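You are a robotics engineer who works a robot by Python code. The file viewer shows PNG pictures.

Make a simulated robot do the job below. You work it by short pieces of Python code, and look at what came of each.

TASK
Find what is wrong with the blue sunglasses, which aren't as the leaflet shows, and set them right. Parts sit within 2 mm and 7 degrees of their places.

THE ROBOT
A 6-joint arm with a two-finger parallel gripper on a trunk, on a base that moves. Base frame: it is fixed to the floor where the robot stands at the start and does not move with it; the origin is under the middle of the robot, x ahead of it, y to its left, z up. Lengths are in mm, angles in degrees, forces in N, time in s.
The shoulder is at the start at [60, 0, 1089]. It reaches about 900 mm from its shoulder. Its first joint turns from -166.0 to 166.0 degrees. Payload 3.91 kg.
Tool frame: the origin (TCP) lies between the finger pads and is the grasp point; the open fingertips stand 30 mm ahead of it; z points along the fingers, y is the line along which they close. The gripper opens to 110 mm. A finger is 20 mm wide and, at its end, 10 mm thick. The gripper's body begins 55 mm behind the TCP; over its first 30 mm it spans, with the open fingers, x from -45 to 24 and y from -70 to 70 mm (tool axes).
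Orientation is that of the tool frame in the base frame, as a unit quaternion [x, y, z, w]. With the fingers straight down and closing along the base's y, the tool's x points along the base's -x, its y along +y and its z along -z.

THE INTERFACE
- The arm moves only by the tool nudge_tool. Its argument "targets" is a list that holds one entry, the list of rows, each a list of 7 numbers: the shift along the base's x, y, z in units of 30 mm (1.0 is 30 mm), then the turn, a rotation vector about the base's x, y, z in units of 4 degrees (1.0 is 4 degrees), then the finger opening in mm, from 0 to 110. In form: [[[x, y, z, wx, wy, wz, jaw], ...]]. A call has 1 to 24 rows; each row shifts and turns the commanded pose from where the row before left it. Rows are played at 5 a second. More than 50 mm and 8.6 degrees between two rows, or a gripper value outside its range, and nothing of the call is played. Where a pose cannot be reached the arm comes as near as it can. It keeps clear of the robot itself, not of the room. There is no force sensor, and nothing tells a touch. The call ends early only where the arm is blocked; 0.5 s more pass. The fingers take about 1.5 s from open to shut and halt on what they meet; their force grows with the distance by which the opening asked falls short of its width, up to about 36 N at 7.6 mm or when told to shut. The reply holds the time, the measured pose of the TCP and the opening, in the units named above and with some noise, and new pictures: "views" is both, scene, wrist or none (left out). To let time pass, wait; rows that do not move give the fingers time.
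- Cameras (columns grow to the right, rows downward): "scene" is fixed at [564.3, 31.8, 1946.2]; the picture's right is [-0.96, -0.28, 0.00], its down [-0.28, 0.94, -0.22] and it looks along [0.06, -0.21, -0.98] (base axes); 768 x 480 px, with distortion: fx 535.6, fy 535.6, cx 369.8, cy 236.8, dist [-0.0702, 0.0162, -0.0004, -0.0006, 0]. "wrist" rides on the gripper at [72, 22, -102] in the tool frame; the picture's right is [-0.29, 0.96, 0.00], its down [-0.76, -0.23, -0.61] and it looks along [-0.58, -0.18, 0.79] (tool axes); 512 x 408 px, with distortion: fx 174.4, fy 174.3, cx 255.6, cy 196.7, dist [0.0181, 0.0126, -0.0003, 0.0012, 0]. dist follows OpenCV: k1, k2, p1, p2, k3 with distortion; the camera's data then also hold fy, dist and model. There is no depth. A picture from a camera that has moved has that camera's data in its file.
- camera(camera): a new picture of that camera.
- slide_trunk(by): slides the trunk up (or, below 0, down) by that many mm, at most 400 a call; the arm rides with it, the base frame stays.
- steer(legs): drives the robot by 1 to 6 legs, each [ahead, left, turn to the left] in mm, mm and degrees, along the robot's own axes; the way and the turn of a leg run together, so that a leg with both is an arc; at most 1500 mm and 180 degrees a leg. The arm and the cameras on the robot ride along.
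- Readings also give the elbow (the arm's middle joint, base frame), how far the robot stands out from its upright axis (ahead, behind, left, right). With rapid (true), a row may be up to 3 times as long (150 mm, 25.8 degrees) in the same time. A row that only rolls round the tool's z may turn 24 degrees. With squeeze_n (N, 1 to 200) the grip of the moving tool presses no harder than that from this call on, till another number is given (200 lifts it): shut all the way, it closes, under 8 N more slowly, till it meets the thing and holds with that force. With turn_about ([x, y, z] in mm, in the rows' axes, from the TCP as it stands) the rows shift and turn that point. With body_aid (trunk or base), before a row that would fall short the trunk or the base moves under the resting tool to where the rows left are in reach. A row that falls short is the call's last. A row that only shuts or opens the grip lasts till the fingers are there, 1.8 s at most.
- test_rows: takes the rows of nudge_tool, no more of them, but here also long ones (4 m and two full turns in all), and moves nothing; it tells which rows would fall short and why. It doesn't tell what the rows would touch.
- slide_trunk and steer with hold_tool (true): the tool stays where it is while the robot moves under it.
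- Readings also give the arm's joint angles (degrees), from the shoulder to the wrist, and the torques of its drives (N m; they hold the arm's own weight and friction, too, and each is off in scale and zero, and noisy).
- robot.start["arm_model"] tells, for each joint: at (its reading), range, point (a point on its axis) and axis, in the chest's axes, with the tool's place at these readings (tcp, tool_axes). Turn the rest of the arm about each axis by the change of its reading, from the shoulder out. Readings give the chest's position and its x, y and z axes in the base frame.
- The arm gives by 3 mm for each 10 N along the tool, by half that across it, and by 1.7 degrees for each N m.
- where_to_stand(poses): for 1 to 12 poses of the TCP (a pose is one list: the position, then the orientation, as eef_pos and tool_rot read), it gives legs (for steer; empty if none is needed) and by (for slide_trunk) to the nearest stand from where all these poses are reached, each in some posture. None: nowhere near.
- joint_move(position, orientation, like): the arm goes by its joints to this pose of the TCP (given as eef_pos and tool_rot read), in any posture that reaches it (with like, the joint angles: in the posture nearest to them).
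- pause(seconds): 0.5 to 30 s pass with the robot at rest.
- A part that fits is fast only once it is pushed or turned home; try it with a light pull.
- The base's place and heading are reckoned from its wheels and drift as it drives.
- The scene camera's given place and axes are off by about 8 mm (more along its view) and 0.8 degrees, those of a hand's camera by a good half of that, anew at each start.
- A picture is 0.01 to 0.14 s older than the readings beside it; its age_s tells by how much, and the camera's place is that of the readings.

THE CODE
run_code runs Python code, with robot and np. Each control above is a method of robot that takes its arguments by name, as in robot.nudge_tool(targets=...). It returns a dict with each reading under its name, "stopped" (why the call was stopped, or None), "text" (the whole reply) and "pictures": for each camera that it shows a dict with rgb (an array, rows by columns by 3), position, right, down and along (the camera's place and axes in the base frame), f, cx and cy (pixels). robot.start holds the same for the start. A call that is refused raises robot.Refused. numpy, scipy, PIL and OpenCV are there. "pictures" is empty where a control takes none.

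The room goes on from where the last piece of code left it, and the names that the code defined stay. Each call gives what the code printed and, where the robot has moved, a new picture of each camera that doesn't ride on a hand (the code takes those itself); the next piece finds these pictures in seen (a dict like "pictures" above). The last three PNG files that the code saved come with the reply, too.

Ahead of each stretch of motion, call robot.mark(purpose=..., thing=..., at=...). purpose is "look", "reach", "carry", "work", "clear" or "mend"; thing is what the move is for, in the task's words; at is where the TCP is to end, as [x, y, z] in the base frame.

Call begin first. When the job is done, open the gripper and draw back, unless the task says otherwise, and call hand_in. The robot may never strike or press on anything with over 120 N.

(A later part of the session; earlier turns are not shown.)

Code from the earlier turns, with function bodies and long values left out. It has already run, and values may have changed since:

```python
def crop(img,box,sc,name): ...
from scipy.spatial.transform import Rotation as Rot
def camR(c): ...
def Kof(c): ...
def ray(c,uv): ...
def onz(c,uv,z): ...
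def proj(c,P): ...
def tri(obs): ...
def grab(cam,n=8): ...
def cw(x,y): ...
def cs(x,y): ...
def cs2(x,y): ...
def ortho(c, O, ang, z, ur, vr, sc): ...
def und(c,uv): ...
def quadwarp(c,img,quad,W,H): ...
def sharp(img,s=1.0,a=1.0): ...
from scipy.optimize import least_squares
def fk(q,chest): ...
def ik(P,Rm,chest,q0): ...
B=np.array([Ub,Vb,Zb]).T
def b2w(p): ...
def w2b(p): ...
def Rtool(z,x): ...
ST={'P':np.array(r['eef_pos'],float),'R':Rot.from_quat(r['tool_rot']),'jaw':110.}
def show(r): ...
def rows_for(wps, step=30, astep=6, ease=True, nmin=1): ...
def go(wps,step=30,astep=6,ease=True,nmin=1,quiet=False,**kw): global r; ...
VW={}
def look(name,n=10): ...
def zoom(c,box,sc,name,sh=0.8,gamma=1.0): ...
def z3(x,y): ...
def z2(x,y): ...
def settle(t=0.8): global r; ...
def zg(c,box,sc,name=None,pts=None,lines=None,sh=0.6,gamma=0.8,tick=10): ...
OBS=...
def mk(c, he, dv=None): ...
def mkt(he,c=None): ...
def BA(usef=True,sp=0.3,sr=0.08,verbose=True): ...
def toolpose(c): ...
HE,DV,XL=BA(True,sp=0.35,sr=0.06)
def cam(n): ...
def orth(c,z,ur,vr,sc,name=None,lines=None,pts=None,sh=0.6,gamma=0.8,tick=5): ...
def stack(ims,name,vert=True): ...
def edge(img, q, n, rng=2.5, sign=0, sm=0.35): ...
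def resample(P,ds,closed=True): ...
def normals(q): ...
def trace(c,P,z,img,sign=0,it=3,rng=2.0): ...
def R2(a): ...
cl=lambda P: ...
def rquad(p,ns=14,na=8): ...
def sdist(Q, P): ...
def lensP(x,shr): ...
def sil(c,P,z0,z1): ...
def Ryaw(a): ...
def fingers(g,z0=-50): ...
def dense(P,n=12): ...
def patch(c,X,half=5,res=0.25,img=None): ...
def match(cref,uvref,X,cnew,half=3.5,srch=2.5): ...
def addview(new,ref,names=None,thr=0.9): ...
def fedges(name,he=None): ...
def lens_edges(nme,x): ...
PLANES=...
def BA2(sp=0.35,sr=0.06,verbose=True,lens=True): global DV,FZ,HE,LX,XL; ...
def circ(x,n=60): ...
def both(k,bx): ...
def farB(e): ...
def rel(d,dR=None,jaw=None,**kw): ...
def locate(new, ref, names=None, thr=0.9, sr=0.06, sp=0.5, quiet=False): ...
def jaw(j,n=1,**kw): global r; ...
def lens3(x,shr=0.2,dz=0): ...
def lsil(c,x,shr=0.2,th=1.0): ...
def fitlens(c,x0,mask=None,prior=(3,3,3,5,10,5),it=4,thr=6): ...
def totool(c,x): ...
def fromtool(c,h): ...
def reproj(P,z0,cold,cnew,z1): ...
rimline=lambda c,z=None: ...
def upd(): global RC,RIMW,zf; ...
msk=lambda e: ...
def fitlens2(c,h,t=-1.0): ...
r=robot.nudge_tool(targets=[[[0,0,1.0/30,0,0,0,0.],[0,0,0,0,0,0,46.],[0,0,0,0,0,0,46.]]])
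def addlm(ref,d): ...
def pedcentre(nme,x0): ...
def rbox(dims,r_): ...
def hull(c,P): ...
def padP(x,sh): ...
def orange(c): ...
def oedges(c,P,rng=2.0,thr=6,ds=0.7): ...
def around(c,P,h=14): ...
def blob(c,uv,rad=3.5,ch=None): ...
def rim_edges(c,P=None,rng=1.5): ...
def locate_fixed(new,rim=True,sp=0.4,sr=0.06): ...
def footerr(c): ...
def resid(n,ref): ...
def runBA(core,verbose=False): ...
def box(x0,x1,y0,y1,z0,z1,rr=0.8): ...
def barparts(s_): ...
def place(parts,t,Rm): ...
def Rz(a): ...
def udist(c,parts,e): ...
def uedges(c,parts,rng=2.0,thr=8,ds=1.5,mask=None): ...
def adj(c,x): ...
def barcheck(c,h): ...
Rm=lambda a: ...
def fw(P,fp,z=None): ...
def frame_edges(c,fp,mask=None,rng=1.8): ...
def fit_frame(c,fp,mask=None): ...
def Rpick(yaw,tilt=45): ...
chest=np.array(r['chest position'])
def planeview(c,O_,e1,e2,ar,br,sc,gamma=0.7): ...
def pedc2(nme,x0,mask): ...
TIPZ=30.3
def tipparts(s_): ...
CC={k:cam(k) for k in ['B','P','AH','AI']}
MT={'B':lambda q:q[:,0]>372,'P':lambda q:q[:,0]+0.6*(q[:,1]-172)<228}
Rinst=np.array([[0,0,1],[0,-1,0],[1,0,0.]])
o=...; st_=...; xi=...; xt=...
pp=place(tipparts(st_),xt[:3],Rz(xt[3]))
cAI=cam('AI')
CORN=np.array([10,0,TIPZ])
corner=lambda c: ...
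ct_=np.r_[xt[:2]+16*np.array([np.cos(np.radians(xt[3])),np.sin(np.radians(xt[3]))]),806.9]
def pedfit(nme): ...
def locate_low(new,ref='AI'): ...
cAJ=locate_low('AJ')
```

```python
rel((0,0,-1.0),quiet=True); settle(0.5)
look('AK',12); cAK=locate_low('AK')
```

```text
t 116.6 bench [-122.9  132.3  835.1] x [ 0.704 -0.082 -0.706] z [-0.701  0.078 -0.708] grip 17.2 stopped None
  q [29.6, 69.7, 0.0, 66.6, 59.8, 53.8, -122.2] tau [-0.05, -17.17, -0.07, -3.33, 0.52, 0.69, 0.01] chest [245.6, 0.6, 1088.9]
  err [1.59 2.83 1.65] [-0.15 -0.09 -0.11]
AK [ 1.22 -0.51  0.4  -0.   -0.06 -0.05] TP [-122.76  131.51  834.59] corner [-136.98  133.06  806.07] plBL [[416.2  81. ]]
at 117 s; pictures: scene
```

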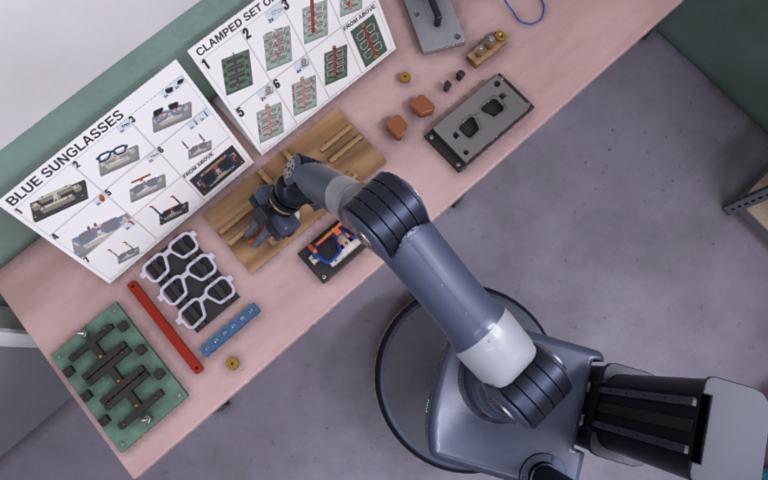

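```python
jaw(0,2,squeeze_n=28); settle(0.5)
look('AL',16); cAL=locate_low('AL')
stack([zg(k,(195,140,290,190),8,gamma=0.6,lines=[cl(hull(k,p_)) for p_ in pp]) for k in (cAK,cAL)],'a.png',False)
stack([zg(k,(195,140,290,190),8,gamma=0.6) for k in (cAK,cAL)],'b.png',False)
```

```text
t 117.6 bench [-124.2  131.1  836. ] x [ 0.704 -0.087 -0.705] z [-0.701  0.078 -0.709] grip 7.9 stopped None
  q [29.6, 69.6, 0.0, 66.7, 59.7, 53.8, -122.0] tau [-0.38, -17.16, 0.1, -2.96, 0.5, 0.65, 0.05] chest [245.6, 0.6, 1088.9]
t 118.1 bench [-124.2  131.   836. ] x [ 0.704 -0.087 -0.705] z [-0.701  0.078 -0.709] grip 7.9 stopped None
  q [29.6, 69.6, 0.0, 66.7, 59.7, 53.8, -122.0] tau [-0.51, -16.9, -0.07, -3.22, 0.55, 0.69, 0.01] chest [245.6, 0.6, 1088.9]
  err [0.28 1.53 2.55] [-0.39 -0.11 -0.29]
AL [ 1.33  0.2   0.3  -0.   -0.07 -0.03] TP [-122.6   130.7   835.11] corner [-136.78  132.18  806.56] plBL [[412.6  80.7]]
at 118 s; pictures: scene, a.png, b.png
```

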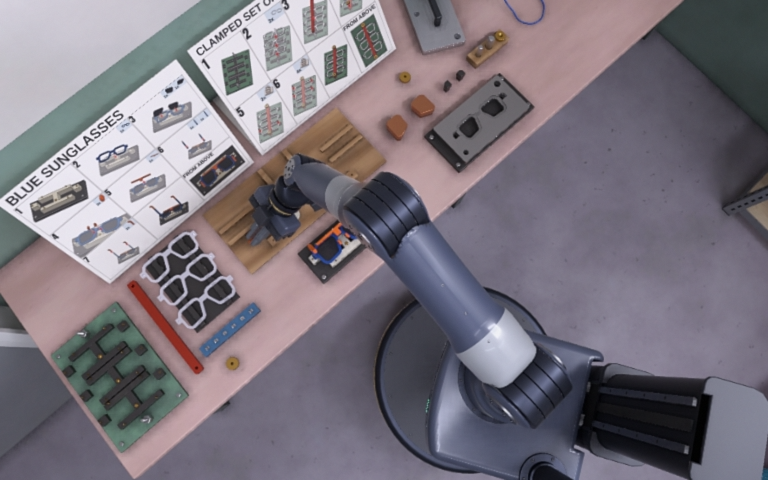

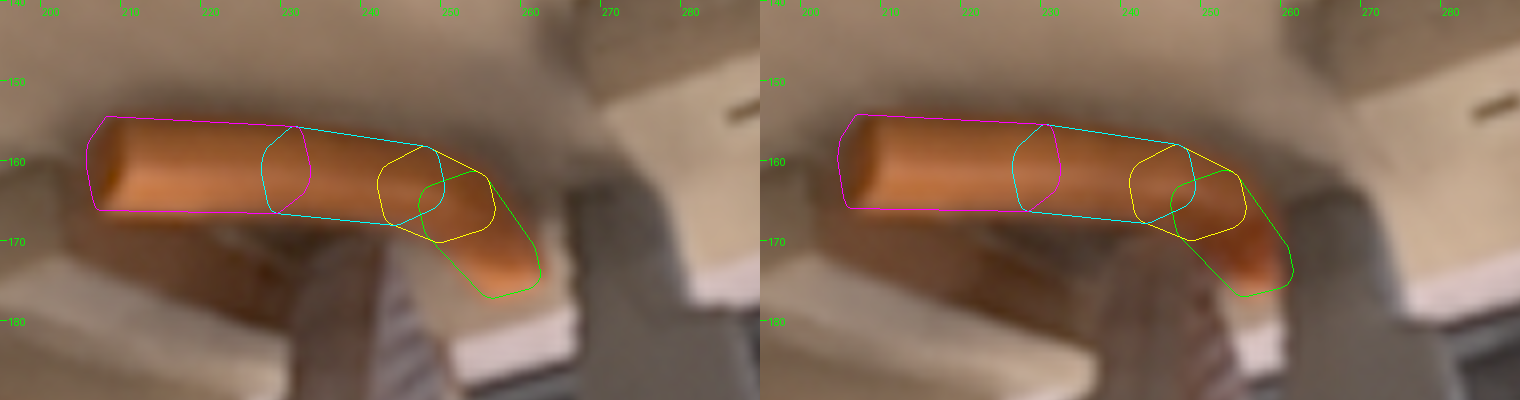

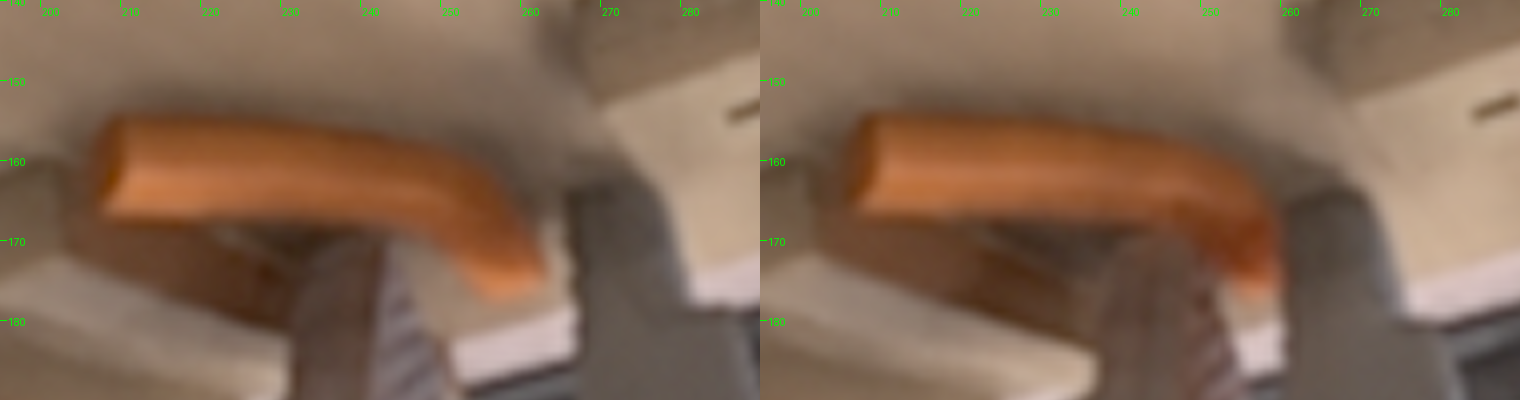

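```python
m0=cAL['TR'].T@(xt[:3]-cAL['TP']); Rt0=cAL['TR'].T@Rz(xt[3]); print(m0,Rt0.round(3))
def tippose(y):
    # shift and turn of the tip about the gripped point, in the tip's own axes
    g=np.array([16,0,0.]); Rr=Rot.from_rotvec(np.radians(y[3:])).as_matrix()
    return m0+Rt0@(y[:3]+g-Rr@g), Rt0@Rr
def tipfit(nme,y0=None,mask=None,thr=5):
    c=mkt(HE,VW[nme]); y=np.full(6,0.1) if y0 is None else np.array(y0,float); pr=tipparts(st_)
    for it in range(3):
        e=uedges(c,place(pr,*tippose(y)),2.0 if it==0 else 1.3,thr=thr,ds=0.8,mask=mask)
        def g(y):
            t,Rm=tippose(y); return np.r_[udist(c,place(pr,t,Rm),e)/0.5,y/np.array([0.5,2,0.7,5,4,2]),(t+Rm@[16,0,0])[1]/0.3]
        o=least_squares(g,y,loss='soft_l1'); y=o.x
    t,Rm=tippose(y); print(nme,y.round(2),'sd',np.sqrt(np.diag(np.linalg.inv(o.jac.T@o.jac))).round(2),'mouth',t.round(2),'axis',Rm[:,0].round(3),len(e)); return y
mk_t=lambda q:~((q[:,0]>257)&(q[:,1]>164))&~((q[:,0]>240)&(q[:,0]<253)&(q[:,1]>168.5))
yAL=tipfit('AL',mask=mk_t)
robot.mark(purpose='carry',thing='the loose temple tip',at=b2w((105,10,952)).tolist())
P0=w2b(ST['P'])
go([(P0+[0,0,15],None,0),(P0+[15,-3,55],None,0)],step=10,quiet=True); settle(0.5)
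look('AM',16); yAM=tipfit('AM',yAL,mask=mk_t)
ct=mkt(HE,VW['AM'])
stack([zg(ct,(195,140,290,190),8,gamma=0.6,lines=[cl(hull(ct,p_)) for p_ in place(tipparts(st_),*tippose(yAM))]),zg(ct,(195,140,290,190),8,gamma=0.6)],'a.png',False)
```

```text
[-3.34546572 -1.03949421 40.33501071] [[ 0.709 -0.007 -0.705]
 [-0.005 -1.     0.005]
 [-0.705 -0.001 -0.709]]
AL [-0.34 -0.73  0.24  0.57 -0.22 -1.21] sd [0.58 0.29 0.31 0.93 0.83 0.67] mouth [-3.71 -0.64 40.44] axis [ 0.707  0.016 -0.707] 87
t 120.7 bench [-107.4  128.5  888.6] x [ 0.705 -0.086 -0.704] z [-0.7    0.076 -0.71 ] grip 7.9 stopped None
  q [31.2, 62.8, 0.0, 69.5, 56.6, 56.9, -118.6] tau [-0.18, -16.33, -0.12, -3.39, 0.61, 0.62, 0.0] chest [245.6, 0.5, 1088.9]
  err [2.17 1.96 0.15] [-0.41 -0.23 -0.17]
AM [ 0.8  -1.22  0.7  -0.68  0.05  0.15] sd [0.82 0.24 0.32 0.97 1.02 0.74] mouth [-3.27  0.22 39.26] axis [ 0.71  -0.007 -0.704] 102
at 121 s; pictures: scene, a.png
```

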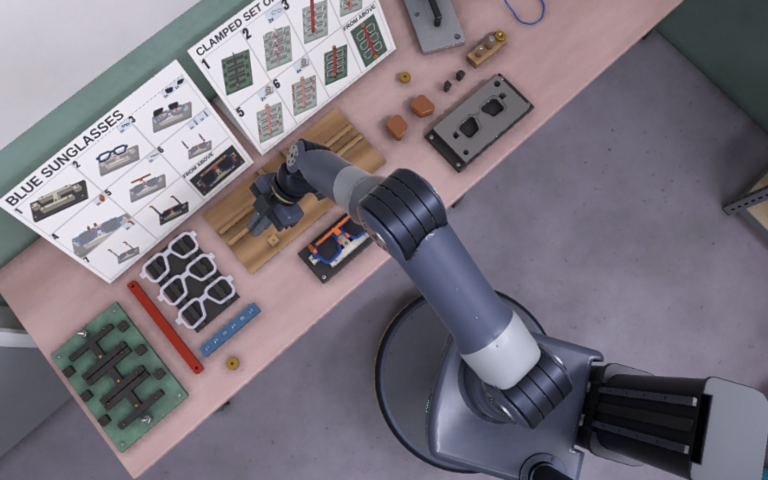

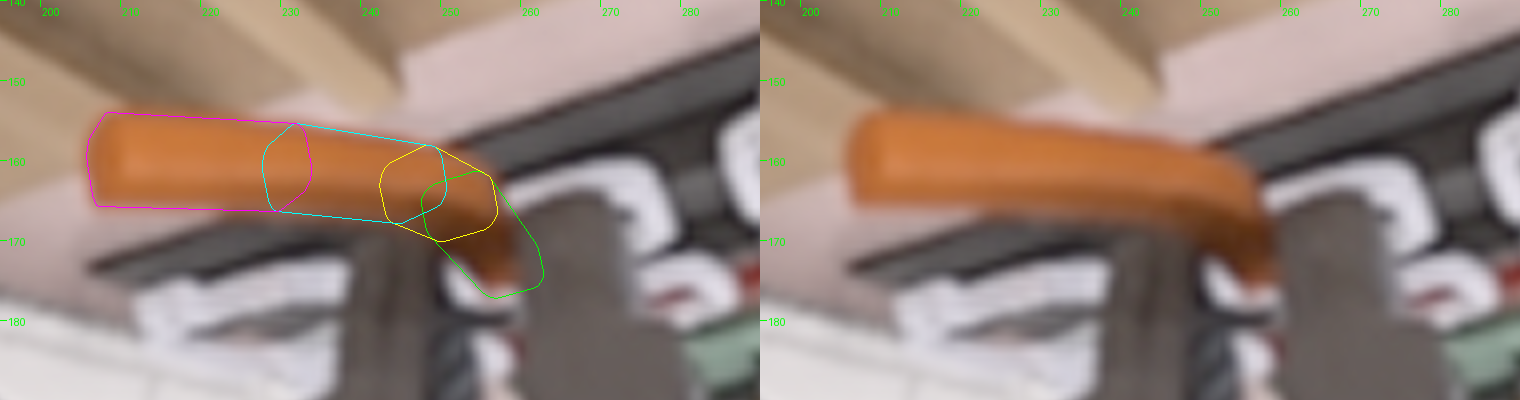

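```python
yT=np.array([0.2,-1.05,0.45,0,0,-0.2]); mT,RT=tippose(yT); print(mT,RT.round(3))
Rfin=Rz(0.6)@Rinst@RT.T
PIN=np.array([78.3,10.0,939.7])
Pt=PIN+[0,0,16]-Rfin@mT; print(Pt)
offs=np.array([1.2,1.5,1.0])
Rcur=B.T@ST['R'].as_matrix()
mid=lambda f:B@Rz(7.0*f)@Rcur@Rz(180*f)
wps=[((-70,122,935),mid(0.2),None),((0,105,985),mid(0.5),None),((70,65,1008),mid(0.8),None),(Pt+[0,4,16]-offs,B@Rfin,None),(Pt-offs,B@Rfin,None)]
q=r['joint angles']
for P_,R_,_ in wps: q,e_=ik(b2w(P_),R_,chest,q); print(q,e_)
rows,_=rows_for(wps,24,7.5); print(len(rows)); print(robot.test_rows(targets=[rows[:24]])['text'])
```

```text
[-3.51347683 -0.04387661 39.87523877] [[ 0.709 -0.005 -0.705]
 [-0.001 -1.     0.005]
 [-0.705 -0.003 -0.709]]
[104.11312307  10.21257063 986.2944211 ]
[ 35.2  57.3   0.   70.9  52.6  62.8 -81.9] 0.0
[ 42.9  51.7   0.   71.4  47.4  72.2 -29.2] 0.0
[51.3 47.5  0.  74.7 43.2 79.1 19. ] 0.0
[56.9 44.2  0.  82.6 40.9 79.5 47.7] 0.0
[57.1 45.5  0.  83.8 41.1 77.7 45.9] 0.0
31
every row is in reach
at 121 s; pictures: scene
```

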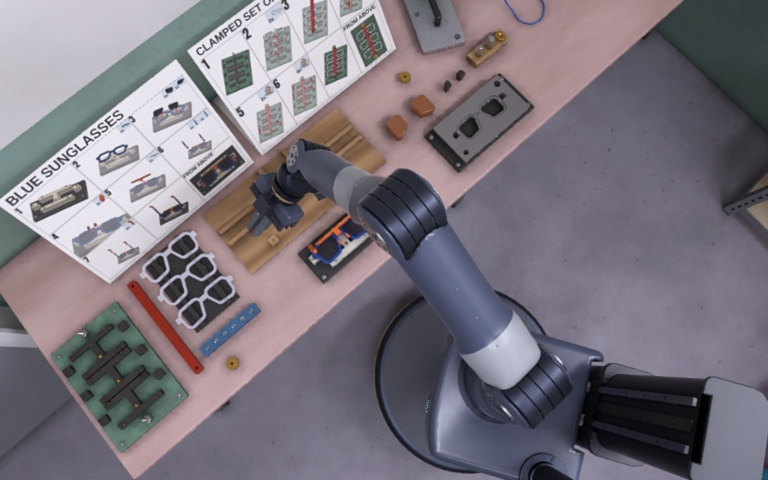

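```python
rows,_=rows_for(wps,26,8.2,ease=False); print(len(rows),max(np.linalg.norm(q[3:6])*4 for q in rows))
go(wps,step=26,astep=8.2,ease=False,quiet=True); settle(0.8)
c=look('AN',16); cAN=cam('AN'); print(cAN['TP'],cAN['position'])
zoom(c,(0,0,512,300),3,'c.png',gamma=0.8)
```

```text
23 7.851586524646091
t 126.5 bench [102.7  10.9 986.8] x [-0.703 -0.005  0.711] z [-0.711 -0.004 -0.703] grip 7.9 stopped None
  q [57.2, 45.5, 0.0, 83.4, 41.1, 78.1, 46.1] tau [-0.29, -13.71, -0.04, -3.43, 0.57, 0.85, 0.02] chest [244.9, 0.2, 1088.9]
  err [-0.25  2.18  1.51] [0.08 0.14 0.08]
[102.49348739  11.30449181 987.3677014 ] [ 123.6627131    33.21867849 1114.26658394]
at 126 s; pictures: scene, c.png
```

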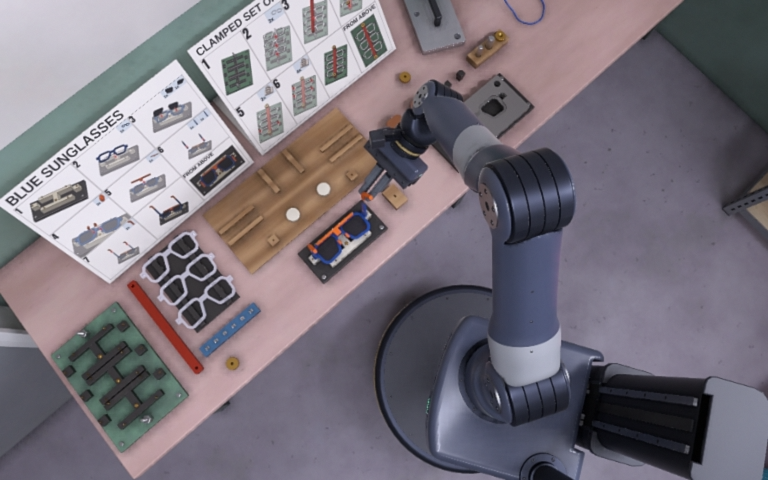

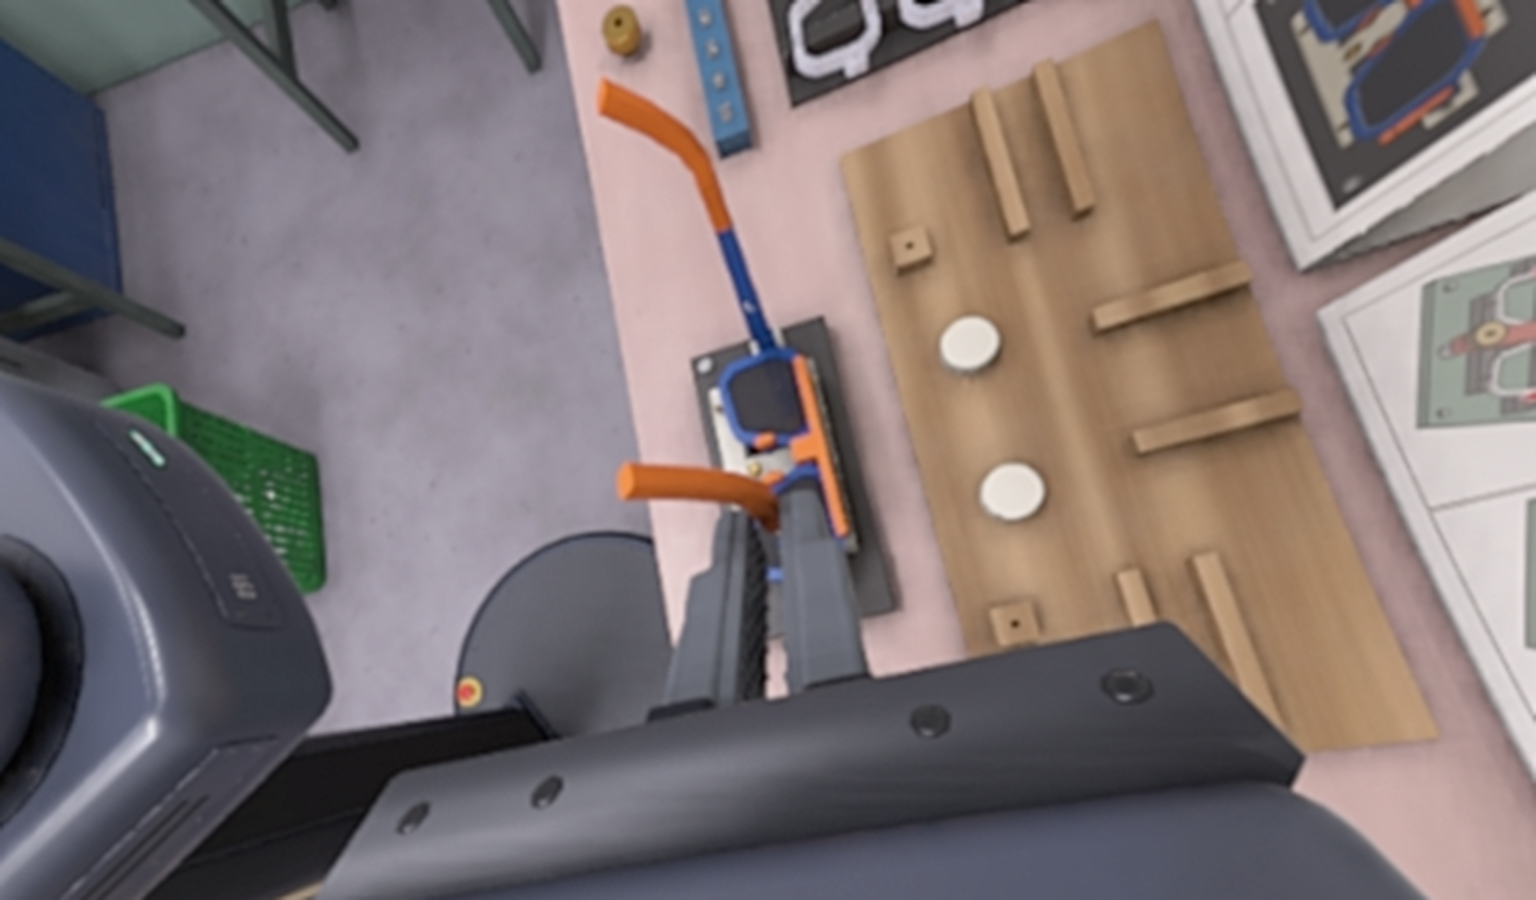

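```python
for k in ['AF','AG2']: DV.pop(k,None)
zg(cam('AG2'),(0,0,400,260),4,'a.png',pts=proj(cam('AG2'),[XL[n] for n in ['ped','pedR','hhole','screwR','plBR','plFR','pin','brass','restL','restR']]))
stack([zg(cam('AF'),(205,85,260,135),14),zg(cam('AG2'),(190,100,245,150),14)],'b.png',False)
zg(cAN,(220,95,350,225),9,'c.png',pts=proj(cAN,[XL[n] for n in ['ped','pedR','hhole','plBL','plBR','brass','pin']]))
```

```text
at 126 s; pictures: a.png, b.png, c.png
```

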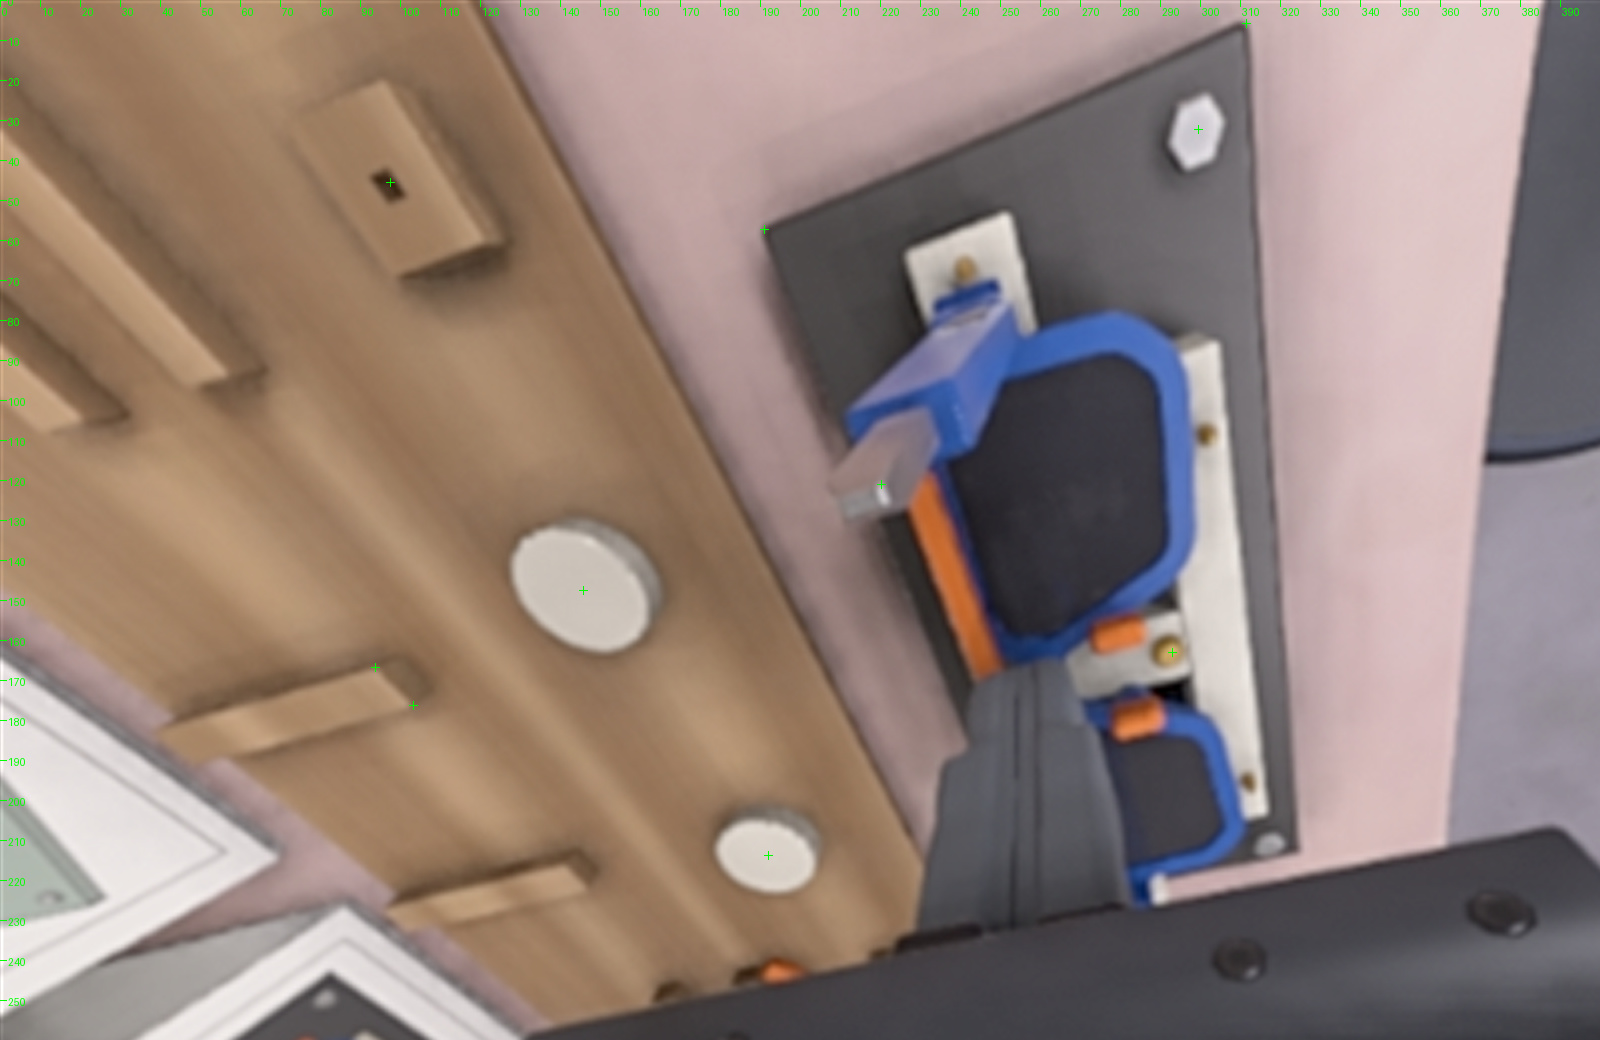

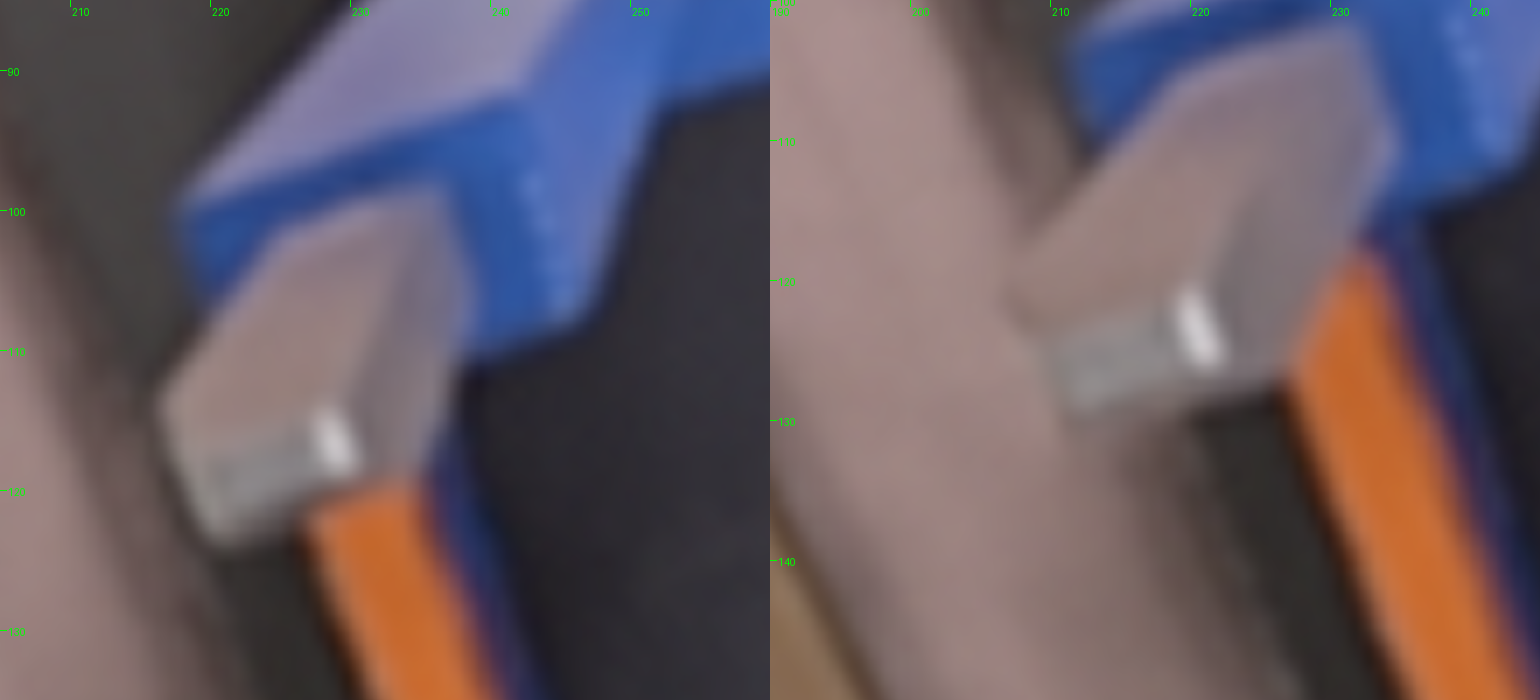

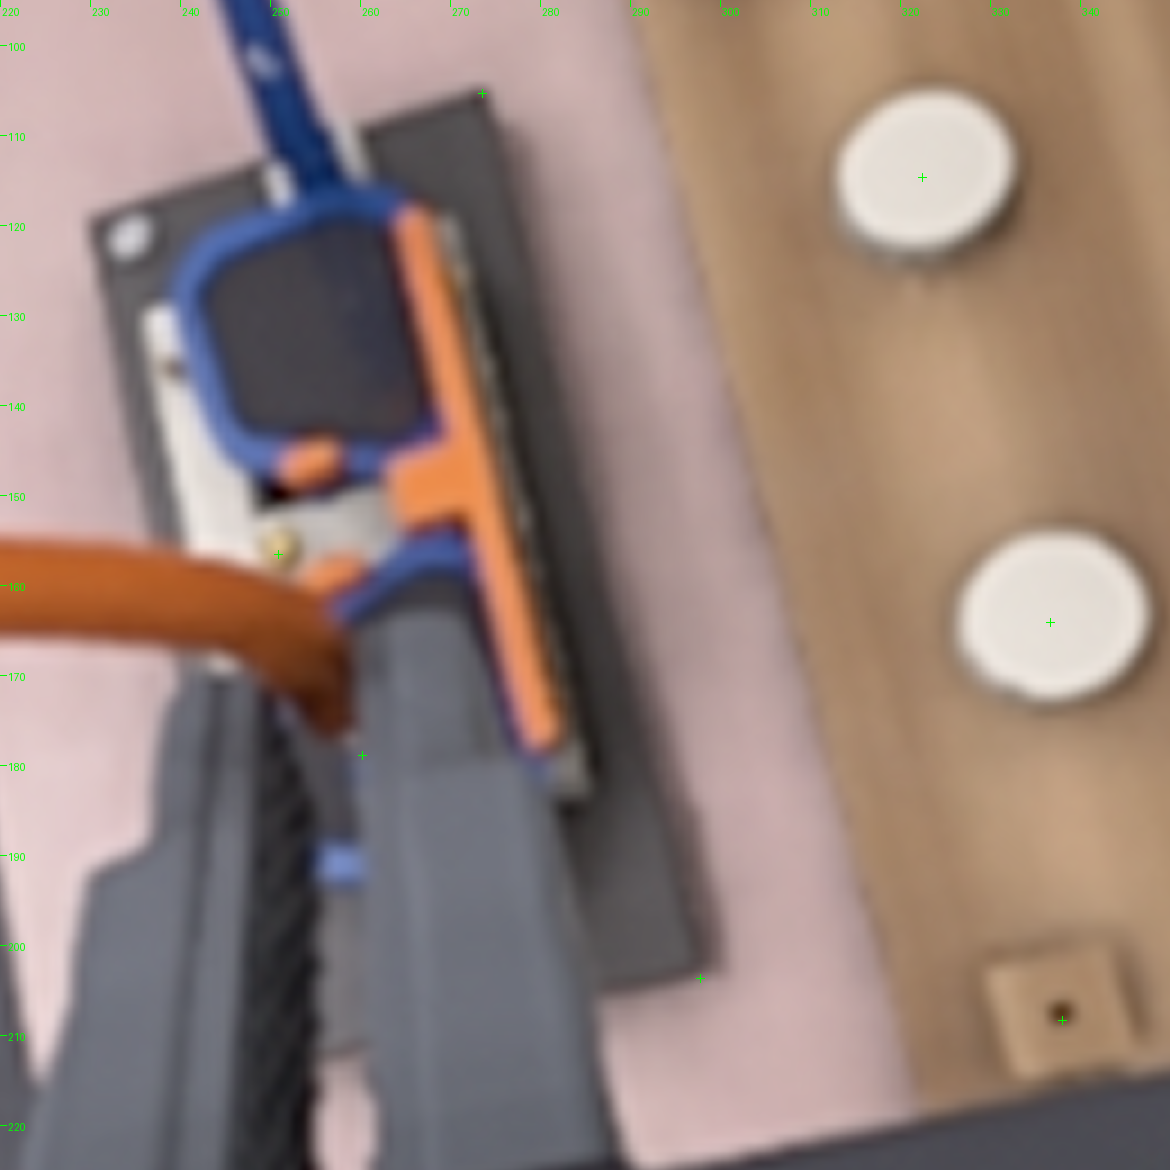

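```python
def wblob(c,uv,rad):
    d=dict(c); d['rgb']=255-c['rgb']; return blob(d,uv,rad)
for k in ['AF','AG2','AN']:
    DV.pop(k,None); c=cam(k)
    OBS[k]={'ped':pedcentre(k,np.r_[XL['ped'],15.19]),'pedR':pedcentre(k,np.r_[XL['pedR'],15.19]),'hhole':tuple(blob(c,proj(c,XL['hhole'])[0],3 if k=='AN' else 7))}
    if k!='AN':
        OBS[k]['screwR']=tuple(match(cam('I'),OBS['I']['screwR'],XL['screwR'],c,half=5)[0]); OBS[k]['plBR']=tuple(match(cam('I'),OBS['I']['plBR'],XL['plBR'],c,half=3)[0])
OBS['AF']['pin2']=(224.7,117.8); OBS['AG2']['pin2']=(216.2,125.1); XL['pin2']=PIN.copy(); PLANES.append(['pin','pin2'])
OBS['AN']['h2hole']=tuple(blob(cAN,z3(909,245),3)); OBS['AN']['plBL']=(273.9,104.8)
for k,uv,rad in [('AN',(234.4,121.2),3.6),('A',(316.8,83.9),4.5),('T',(296.5,204.5),5),('AF',(315,206.5),5)]: OBS[k]['screwL']=tuple(wblob(cam(k),uv,rad))
OBS['AN']['brass']=(251,155.6)
PLANES.append(['screwL','screwR'])
runBA(['A','B','C','D','I','P','T','X','S','AH','AI','AF','AG2','AN'])
print({n:XL[n].round(2) for n in ['ped','pedR','h2hole','hhole','bridge','screwR','screwL','pin','pin2']})
for k in ['AF','AG2','AN']: resid(k,k)
cAN=cam('AN'); yAN=tipfit('AN',yT,mask=mk_t)
print('mouth',cAN['TP']+cAN['TR']@mT,'axis',cAN['TR']@RT[:,0],'bend',cAN['TR']@RT[:,1])
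print('pin root',onz(cam('AF'),[(231.5,104)],922.3),onz(cam('AG2'),[(226.5,108.5)],922.3),'hinge',onz(cam('AF'),[(242,72.5)],840))
```

```text
cost 105.9 he [ 4.37  1.18 -0.83  0.14  0.38 -0.01] sd [0.22 0.18 0.53 0.05 0.06 0.07] fz [-1.56 -0.32  0.82] [0.56 0.15 0.09] lens [ 57.65 120.31  -0.26 818.44   3.     0.32] [10. 10. 10. 10.  1. 10.]
B [-0.01 -0.12 -0.02  0.   -0.01  0.  ] [ 25.98  80.07 905.33] None
C [-0.51 -0.52  0.25  0.02  0.01  0.01] [ 49.14 119.32 895.24] None
A [ 0.68 -0.1  -0.89 -0.   -0.04  0.01] [  25.81   -8.81 1029.68] None
D [-0.19 -0.07 -0.36 -0.03 -0.01  0.03] [ 58.77 119.47 854.98] None
I [ 0.05 -0.14  0.06  0.02 -0.01 -0.03] [ 45.9    1.86 874.41] None
P [-0.54 -0.09 -0.24 -0.01  0.01 -0.04] [-109.39  102.5   867.15] None
T [-0.2  -0.06 -0.14 -0.03  0.02 -0.02] [ -2.34  -2.82 880.28] None
X [-0.01  0.44  0.06 -0.01  0.   -0.01] [173.81  25.99 890.54] None
S [-0.06  0.39  0.35 -0.   -0.01 -0.02] [-109.17  102.47  862.12] None
AH [ 0.56  0.58 -0.15  0.01 -0.01  0.01] [  6.52 123.56 896.02] None
AI [ 0.15  0.22  0.74 -0.   -0.01  0.02] [-122.77  131.83  850.23] None
AF [-0.03  0.27  0.23 -0.01  0.05  0.06] [  9.47  19.2  881.96] None
AG2 [ 0.16 -0.72 -0.23  0.01 -0.05 -0.01] [  9.48  19.13 874.32] None
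AN [ 0.43 -0.17 -0.02 -0.01 -0.02  0.02] [102.92  11.13 987.35] None
fing [np.float64(-0.0), np.float64(-0.02), np.float64(-0.11), np.float64(-0.06), np.float64(0.09), np.float64(0.06), np.float64(0.01), np.float64(0.06), np.float64(-0.1), np.float64(-0.03), np.float64(0.03), np.float64(-0.0)]
rim [44.7   1.94  0.73  0.  ] 837.6579265513998
{'ped': array([-38.16, 119.47, 816.28]), 'pedR': array([ 51.85, 120.05, 816.37]), 'h2hole': array([-108.15,  102.01,  816.27]), 'hhole': array([121.95, 103.94, 816.22]), 'bridge': array([  7.8 ,  14.19, 837.66]), 'screwR': array([ 92.04, -32.44, 815.93]), 'screwL': array([-75.44, -34.58, 815.85]), 'pin': array([ 77.45,   9.39, 940.32]), 'pin2': array([ 77.12,   9.76, 940.33])}
{'ped': [-0.1, -0.0], 'pedR': [-0.0, -0.1], 'hhole': [0.1, -0.1], 'screwR': [0.0, -0.0], 'plBR': [-0.2, 0.0], 'pin2': [0.1, 0.0], 'screwL': [-0.1, -0.1]}
{'ped': [0.0, 0.1], 'pedR': [-0.0, 0.1], 'hhole': [0.0, -0.1], 'screwR': [0.2, 0.1], 'plBR': [-0.2, 0.1], 'pin2': [-0.1, -0.0]}
{'ped': [-0.0, -0.0], 'pedR': [0.1, -0.1], 'hhole': [-0.1, -0.0], 'h2hole': [-0.1, -0.0], 'plBL': [0.2, 0.3], 'screwL': [0.1, -0.2], 'brass': [-0.0, -0.1]}
AN [-0.14 -0.61  0.17  1.82  1.23  0.99] sd [0.47 0.28 0.3  0.9  0.86 0.63] mouth [-3.79 -0.15 40.07] axis [ 0.724 -0.022 -0.689] 103
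mouth [ 77.06251192  10.85658048 956.79573782] axis [ 0.00152971 -0.00069385  0.99999859] bend [ 0.01380615 -0.99990443 -0.0007149 ]
pin root [[ 77.26753098   9.97288678 922.3       ]] [[ 77.18016246  10.08421803 922.3       ]] hinge [[ 82.8324918    9.78518879 840.        ]]
at 126 s; pictures: none, as the robot has not moved
```

```python
CC={k:cam(k) for k in ['B','P','AH','AI']}
for it in range(3):
    Et={k:uedges(CC[k],place(tipparts(st_),xt[:3],Rz(xt[3])),2.0 if it==0 else 1.5,thr=5,ds=1.2,mask=MT.get(k)) for k in CC}
    pr=tipparts(st_); o=least_squares(lambda x:np.concatenate([udist(CC[k],place(pr,x[:3],Rz(x[3])),e) for k,e in Et.items()]),xt,loss='soft_l1',f_scale=0.2); xt=o.x
print(xt.round(2),np.std(o.fun)); pp=place(pr,xt[:3],Rz(xt[3]))
cAL=locate_low('AL'); m0=cAL['TR'].T@(xt[:3]-cAL['TP']); Rt0=cAL['TR'].T@Rz(xt[3]); print(m0)
ys=[tipfit(k,[0.1,-1,0.1,0.1,0.1,0.1],mask=mk_t) for k in ['AL','AM','AN']]
ct=mkt(HE,VW['AN']); yT=np.mean(ys,0); mT,RT=tippose(yT); print(yT.round(2),mT.round(2))
print('mouth',cAN['TP']+cAN['TR']@mT,'axis',cAN['TR']@RT[:,0],'bend',cAN['TR']@RT[:,1])
stack([zg(mkt(HE,VW[k]),(200,148,275,185),10,gamma=0.6,lines=[cl(hull(ct,p_)) for p_ in place(pr,mT,RT)]) for k in ['AM','AN']],'a.png',False)
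stack([zg(mkt(HE,VW[k]),(200,148,275,185),10,gamma=0.6) for k in ['AM','AN']],'b.png',False)
```

```text
[-153.    135.21  809.69   -6.35] 0.2697345438410806
AL [ 0.98  0.27  0.61  0.   -0.09 -0.03] TP [-122.94  130.78  835.41] corner [-137.11  132.26  806.87] plBL [[412.2  80.7]]
[-3.43681604 -1.0878249  39.65269786]
AL [-0.69 -0.92  0.31  0.64 -0.37 -1.88] sd [0.77 0.26 0.3  0.93 0.73 0.62] mouth [-4.06 -0.69 39.98] axis [ 0.705  0.029 -0.709] 91
AM [ 0.79 -1.29  0.73 -0.71  0.09  0.25] sd [0.82 0.25 0.32 0.96 1.01 0.73] mouth [-3.4   0.27 38.56] axis [ 0.711 -0.009 -0.703] 103
AN [-0.12 -0.71 -0.29  1.4   0.73  0.69] sd [0.47 0.27 0.29 0.86 0.79 0.61] mouth [-3.45 -0.19 39.79] axis [ 0.718 -0.017 -0.695] 105
[-0.   -0.97  0.25  0.44  0.15 -0.31] [-3.64 -0.2  39.45]
mouth [ 77.45719817  10.70204651 957.00605687] axis [-0.00145106  0.00169416  0.99999751] bend [ 0.02147005 -0.999768    0.00172492]
at 126 s; pictures: a.png, b.png
```

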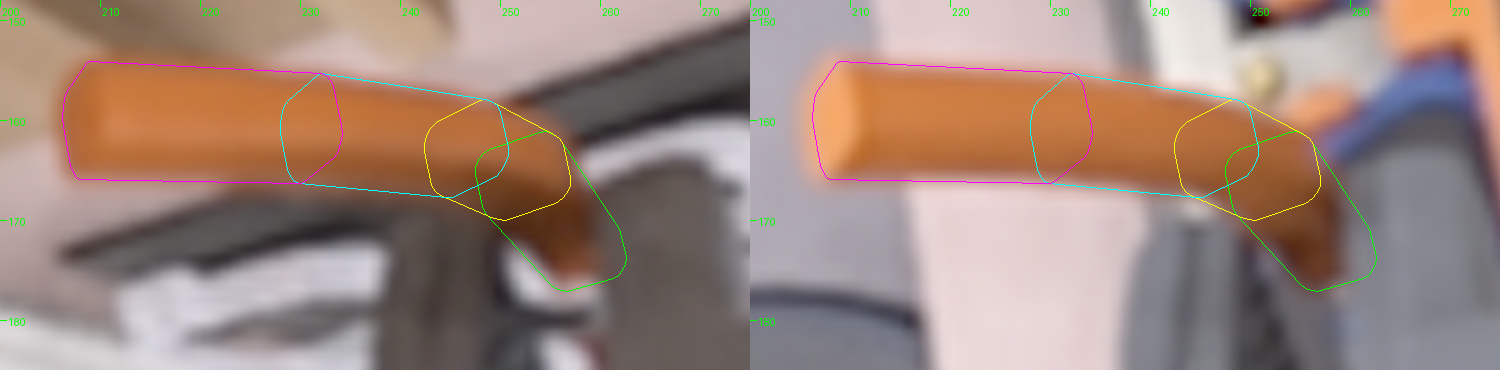

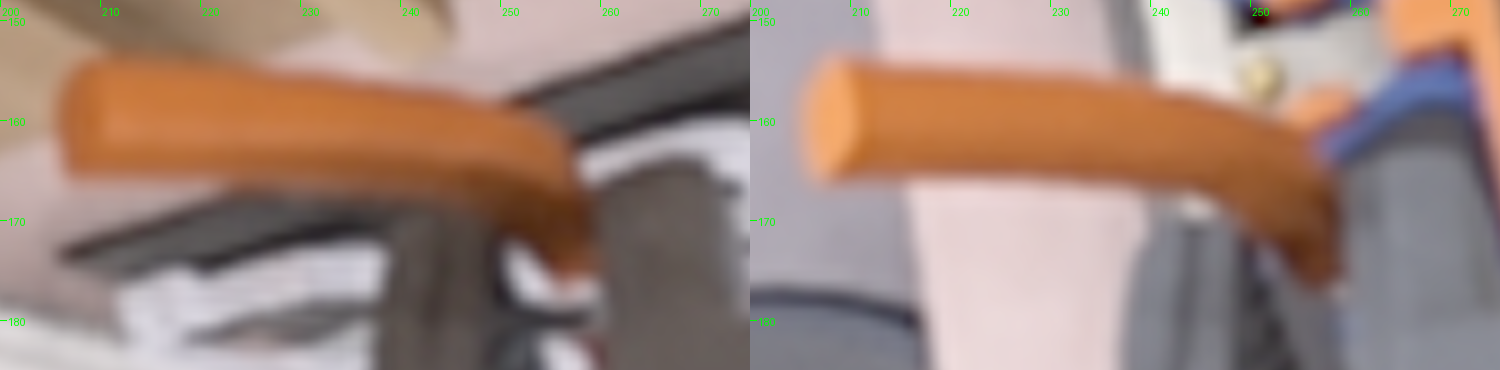

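```python
cAN=cam('AN'); VW['AN0']=VW['AN']; DV['AN0']=DV['AN']; OBS['AN0']={}
addlm('AN0',{'n_ped':((322.5,105.5),816.3),'n_ped2':((313.5,114),816.3),'n_pedR':((337,154),816.3),'n_pedR2':((326.5,163),816.3),'n_hhole':((337.8,207.5),816.2),'n_h2hole':((302.6,81.2),816.2),'n_screwL':((234.4,121.2),816),'n_plBL':((273.9,104.8),811.5),'n_plBR':((299,203),811.5),'n_rail1':((339,77),816.2),'n_rail2':((360,69),816.2),'n_rest':((366,107),816.2),'n_rest2':((379,147),816.2),'n_tray':((280,52),807),'n_nut':((206.5,7.5),815),
 'n_tab':((265,150),845),'n_barL':((265,119),845),'n_barR':((280,177),845),'n_lsh':((241,76),922.3),'n_ltip':((201,32),981)})
FNn=['n_tab','n_barL','n_barR','n_lsh','n_ltip']; JNn=[n for n in OBS['AN0'] if n not in FNn]
HOLE=XL['pin2'].copy(); PEG=mT.copy()
def step(name,d,st=3.0,**kw):
    rel(d,step=st,quiet=True,**kw); settle(0.5); look(name,10); c=locate(name,'AN0',names=JNn); e=footerr(c)
    out={}
    for n in FNn:
        uv,sc=match(cam('AN0'),OBS['AN0'][n],XL[n],c)
        if sc>0.85: out[n]=(onz(c,uv,XL[n][2])[0]-XL[n])[:2].round(2).tolist()
    print('  frame moved',out); return c,e
e=footerr(cAN)
c,e=step('AO',(-e[0],-e[1],3.0-e[2]))
```

```text
foot-hole [ 0.33  0.95 16.68]
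t 128.6 bench [103.2  10.2 973.8] x [-0.703 -0.005  0.711] z [-0.711 -0.004 -0.703] grip 7.9 stopped None
  q [57.2, 47.0, 0.0, 83.7, 41.3, 76.7, 44.8] tau [-0.05, -13.78, -0.14, -3.23, 0.58, 0.91, 0.02] chest [244.9, 0.2, 1088.9]
  err [0.65 2.42 2.18] [0.08 0.14 0.08]
AO n 14 rms 0.15 dv [ 0.07 -0.17 -0.19 -0.   -0.01 -0.02] TP [102.78  10.46 972.98] cmd [102.58   7.77 971.62] x [-0.7035 -0.0058  0.7106] z [-0.7106 -0.0058 -0.7036]
  foot-hole [0.19 0.29 2.31]
  frame moved {'n_tab': [-0.07, -0.4], 'n_barL': [0.21, 0.19], 'n_barR': [0.34, 0.12], 'n_lsh': [0.04, -0.02], 'n_ltip': [-0.05, 0.11]}
at 129 s; pictures: scene
```

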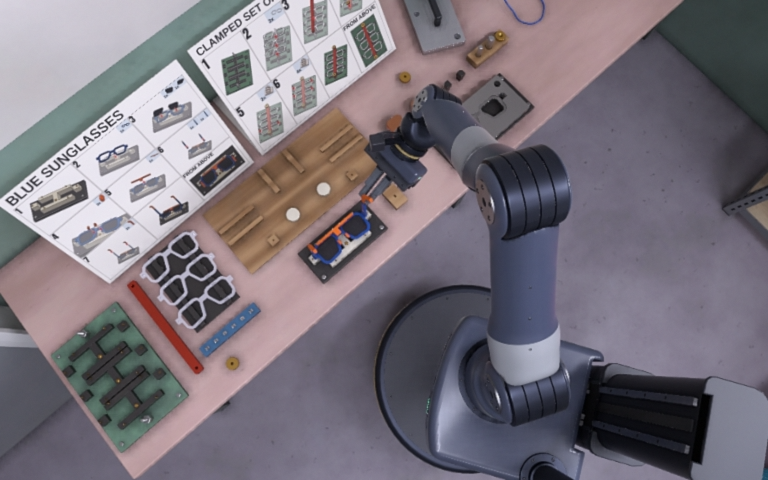

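```python
robot.mark(purpose='work',thing='the temple tip on the blue sunglasses',at=b2w((102.6,10.2,952.5)).tolist())
c,e=step('AP',(-0.15,-0.25,-5.3),1.0)
stack([zg(cam(k),(195,140,290,195),8,gamma=0.6) for k in ['AO','AP']],'a.png',False)
```

```text
t 130.5 bench [103.4   9.6 968.1] x [-0.703 -0.005  0.711] z [-0.711 -0.004 -0.703] grip 7.9 stopped None
  q [57.2, 47.5, 0.0, 83.8, 41.5, 76.2, 44.4] tau [-0.37, -14.03, -0.04, -3.33, 0.56, 0.84, -0.01] chest [244.9, 0.2, 1088.9]
  err [0.95 2.06 1.78] [0.08 0.14 0.08]
AP n 14 rms 0.16 dv [-0.22 -0.06  0.18 -0.    0.    0.01] TP [102.28  10.5  967.99] cmd [102.43   7.52 966.32] x [-0.7035 -0.0063  0.7107] z [-0.7107 -0.0055 -0.7035]
  foot-hole [-0.32  0.35 -2.68]
  frame moved {'n_tab': [-0.33, -0.67], 'n_barL': [-0.08, -0.31], 'n_barR': [-0.11, 0.02], 'n_lsh': [0.29, -0.32], 'n_ltip': [0.26, -0.16]}
at 131 s; pictures: scene, a.png
```

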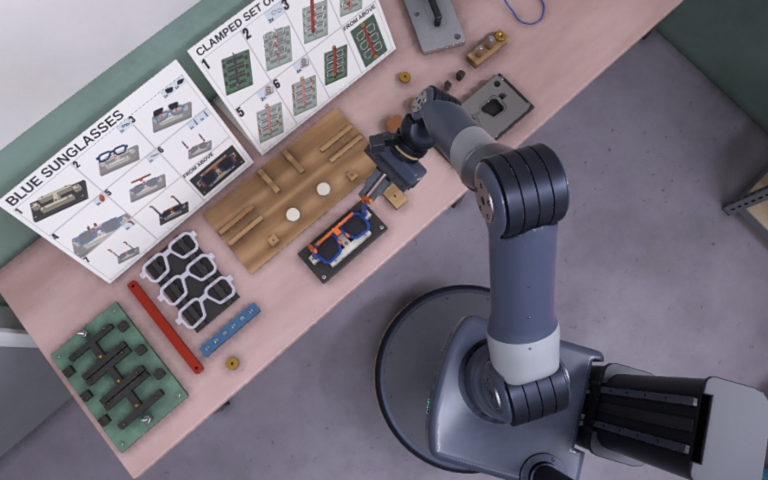

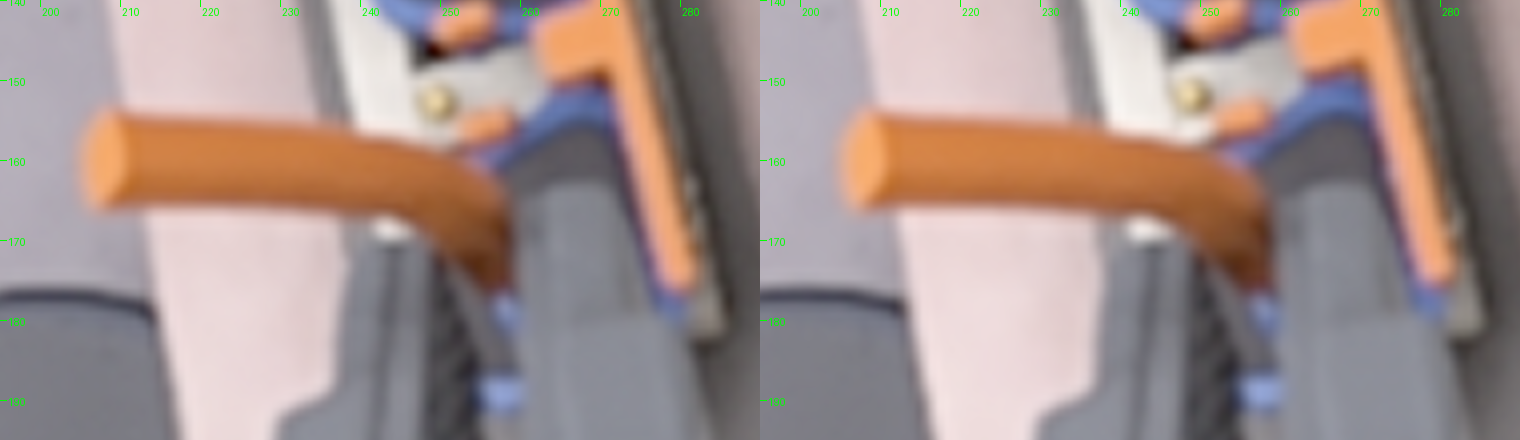

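```python
c,e=step('AQ',(0.2,-0.2,-8.0),1.5)
stack([zg(cam(k),(195,135,290,200),8,gamma=0.6) for k in ['AP','AQ']],'a.png',False)
```

```text
t 132.6 bench [102.9   9.3 960.6] x [-0.703 -0.005  0.711] z [-0.711 -0.004 -0.703] grip 7.9 stopped None
  q [57.2, 48.4, 0.0, 83.9, 41.6, 75.5, 43.7] tau [-0.17, -13.63, -0.28, -3.01, 0.39, 0.65, 0.01] chest [244.9, 0.3, 1088.9]
  err [0.24 1.94 2.28] [0.08 0.14 0.08]
AQ n 14 rms 0.21 dv [ 0.19 -0.05  0.12  0.01 -0.   -0.02] TP [102.4   10.04 960.56] cmd [102.63   7.32 958.32] x [-0.703  -0.0059  0.7111] z [-0.7111 -0.0057 -0.703 ]
  foot-hole [ -0.22  -0.12 -10.09]
  frame moved {'n_tab': [-0.31, -0.58], 'n_barL': [-2.35, -0.79], 'n_barR': [0.16, -0.01], 'n_lsh': [-0.92, -2.19]}
at 133 s; pictures: scene, a.png
```

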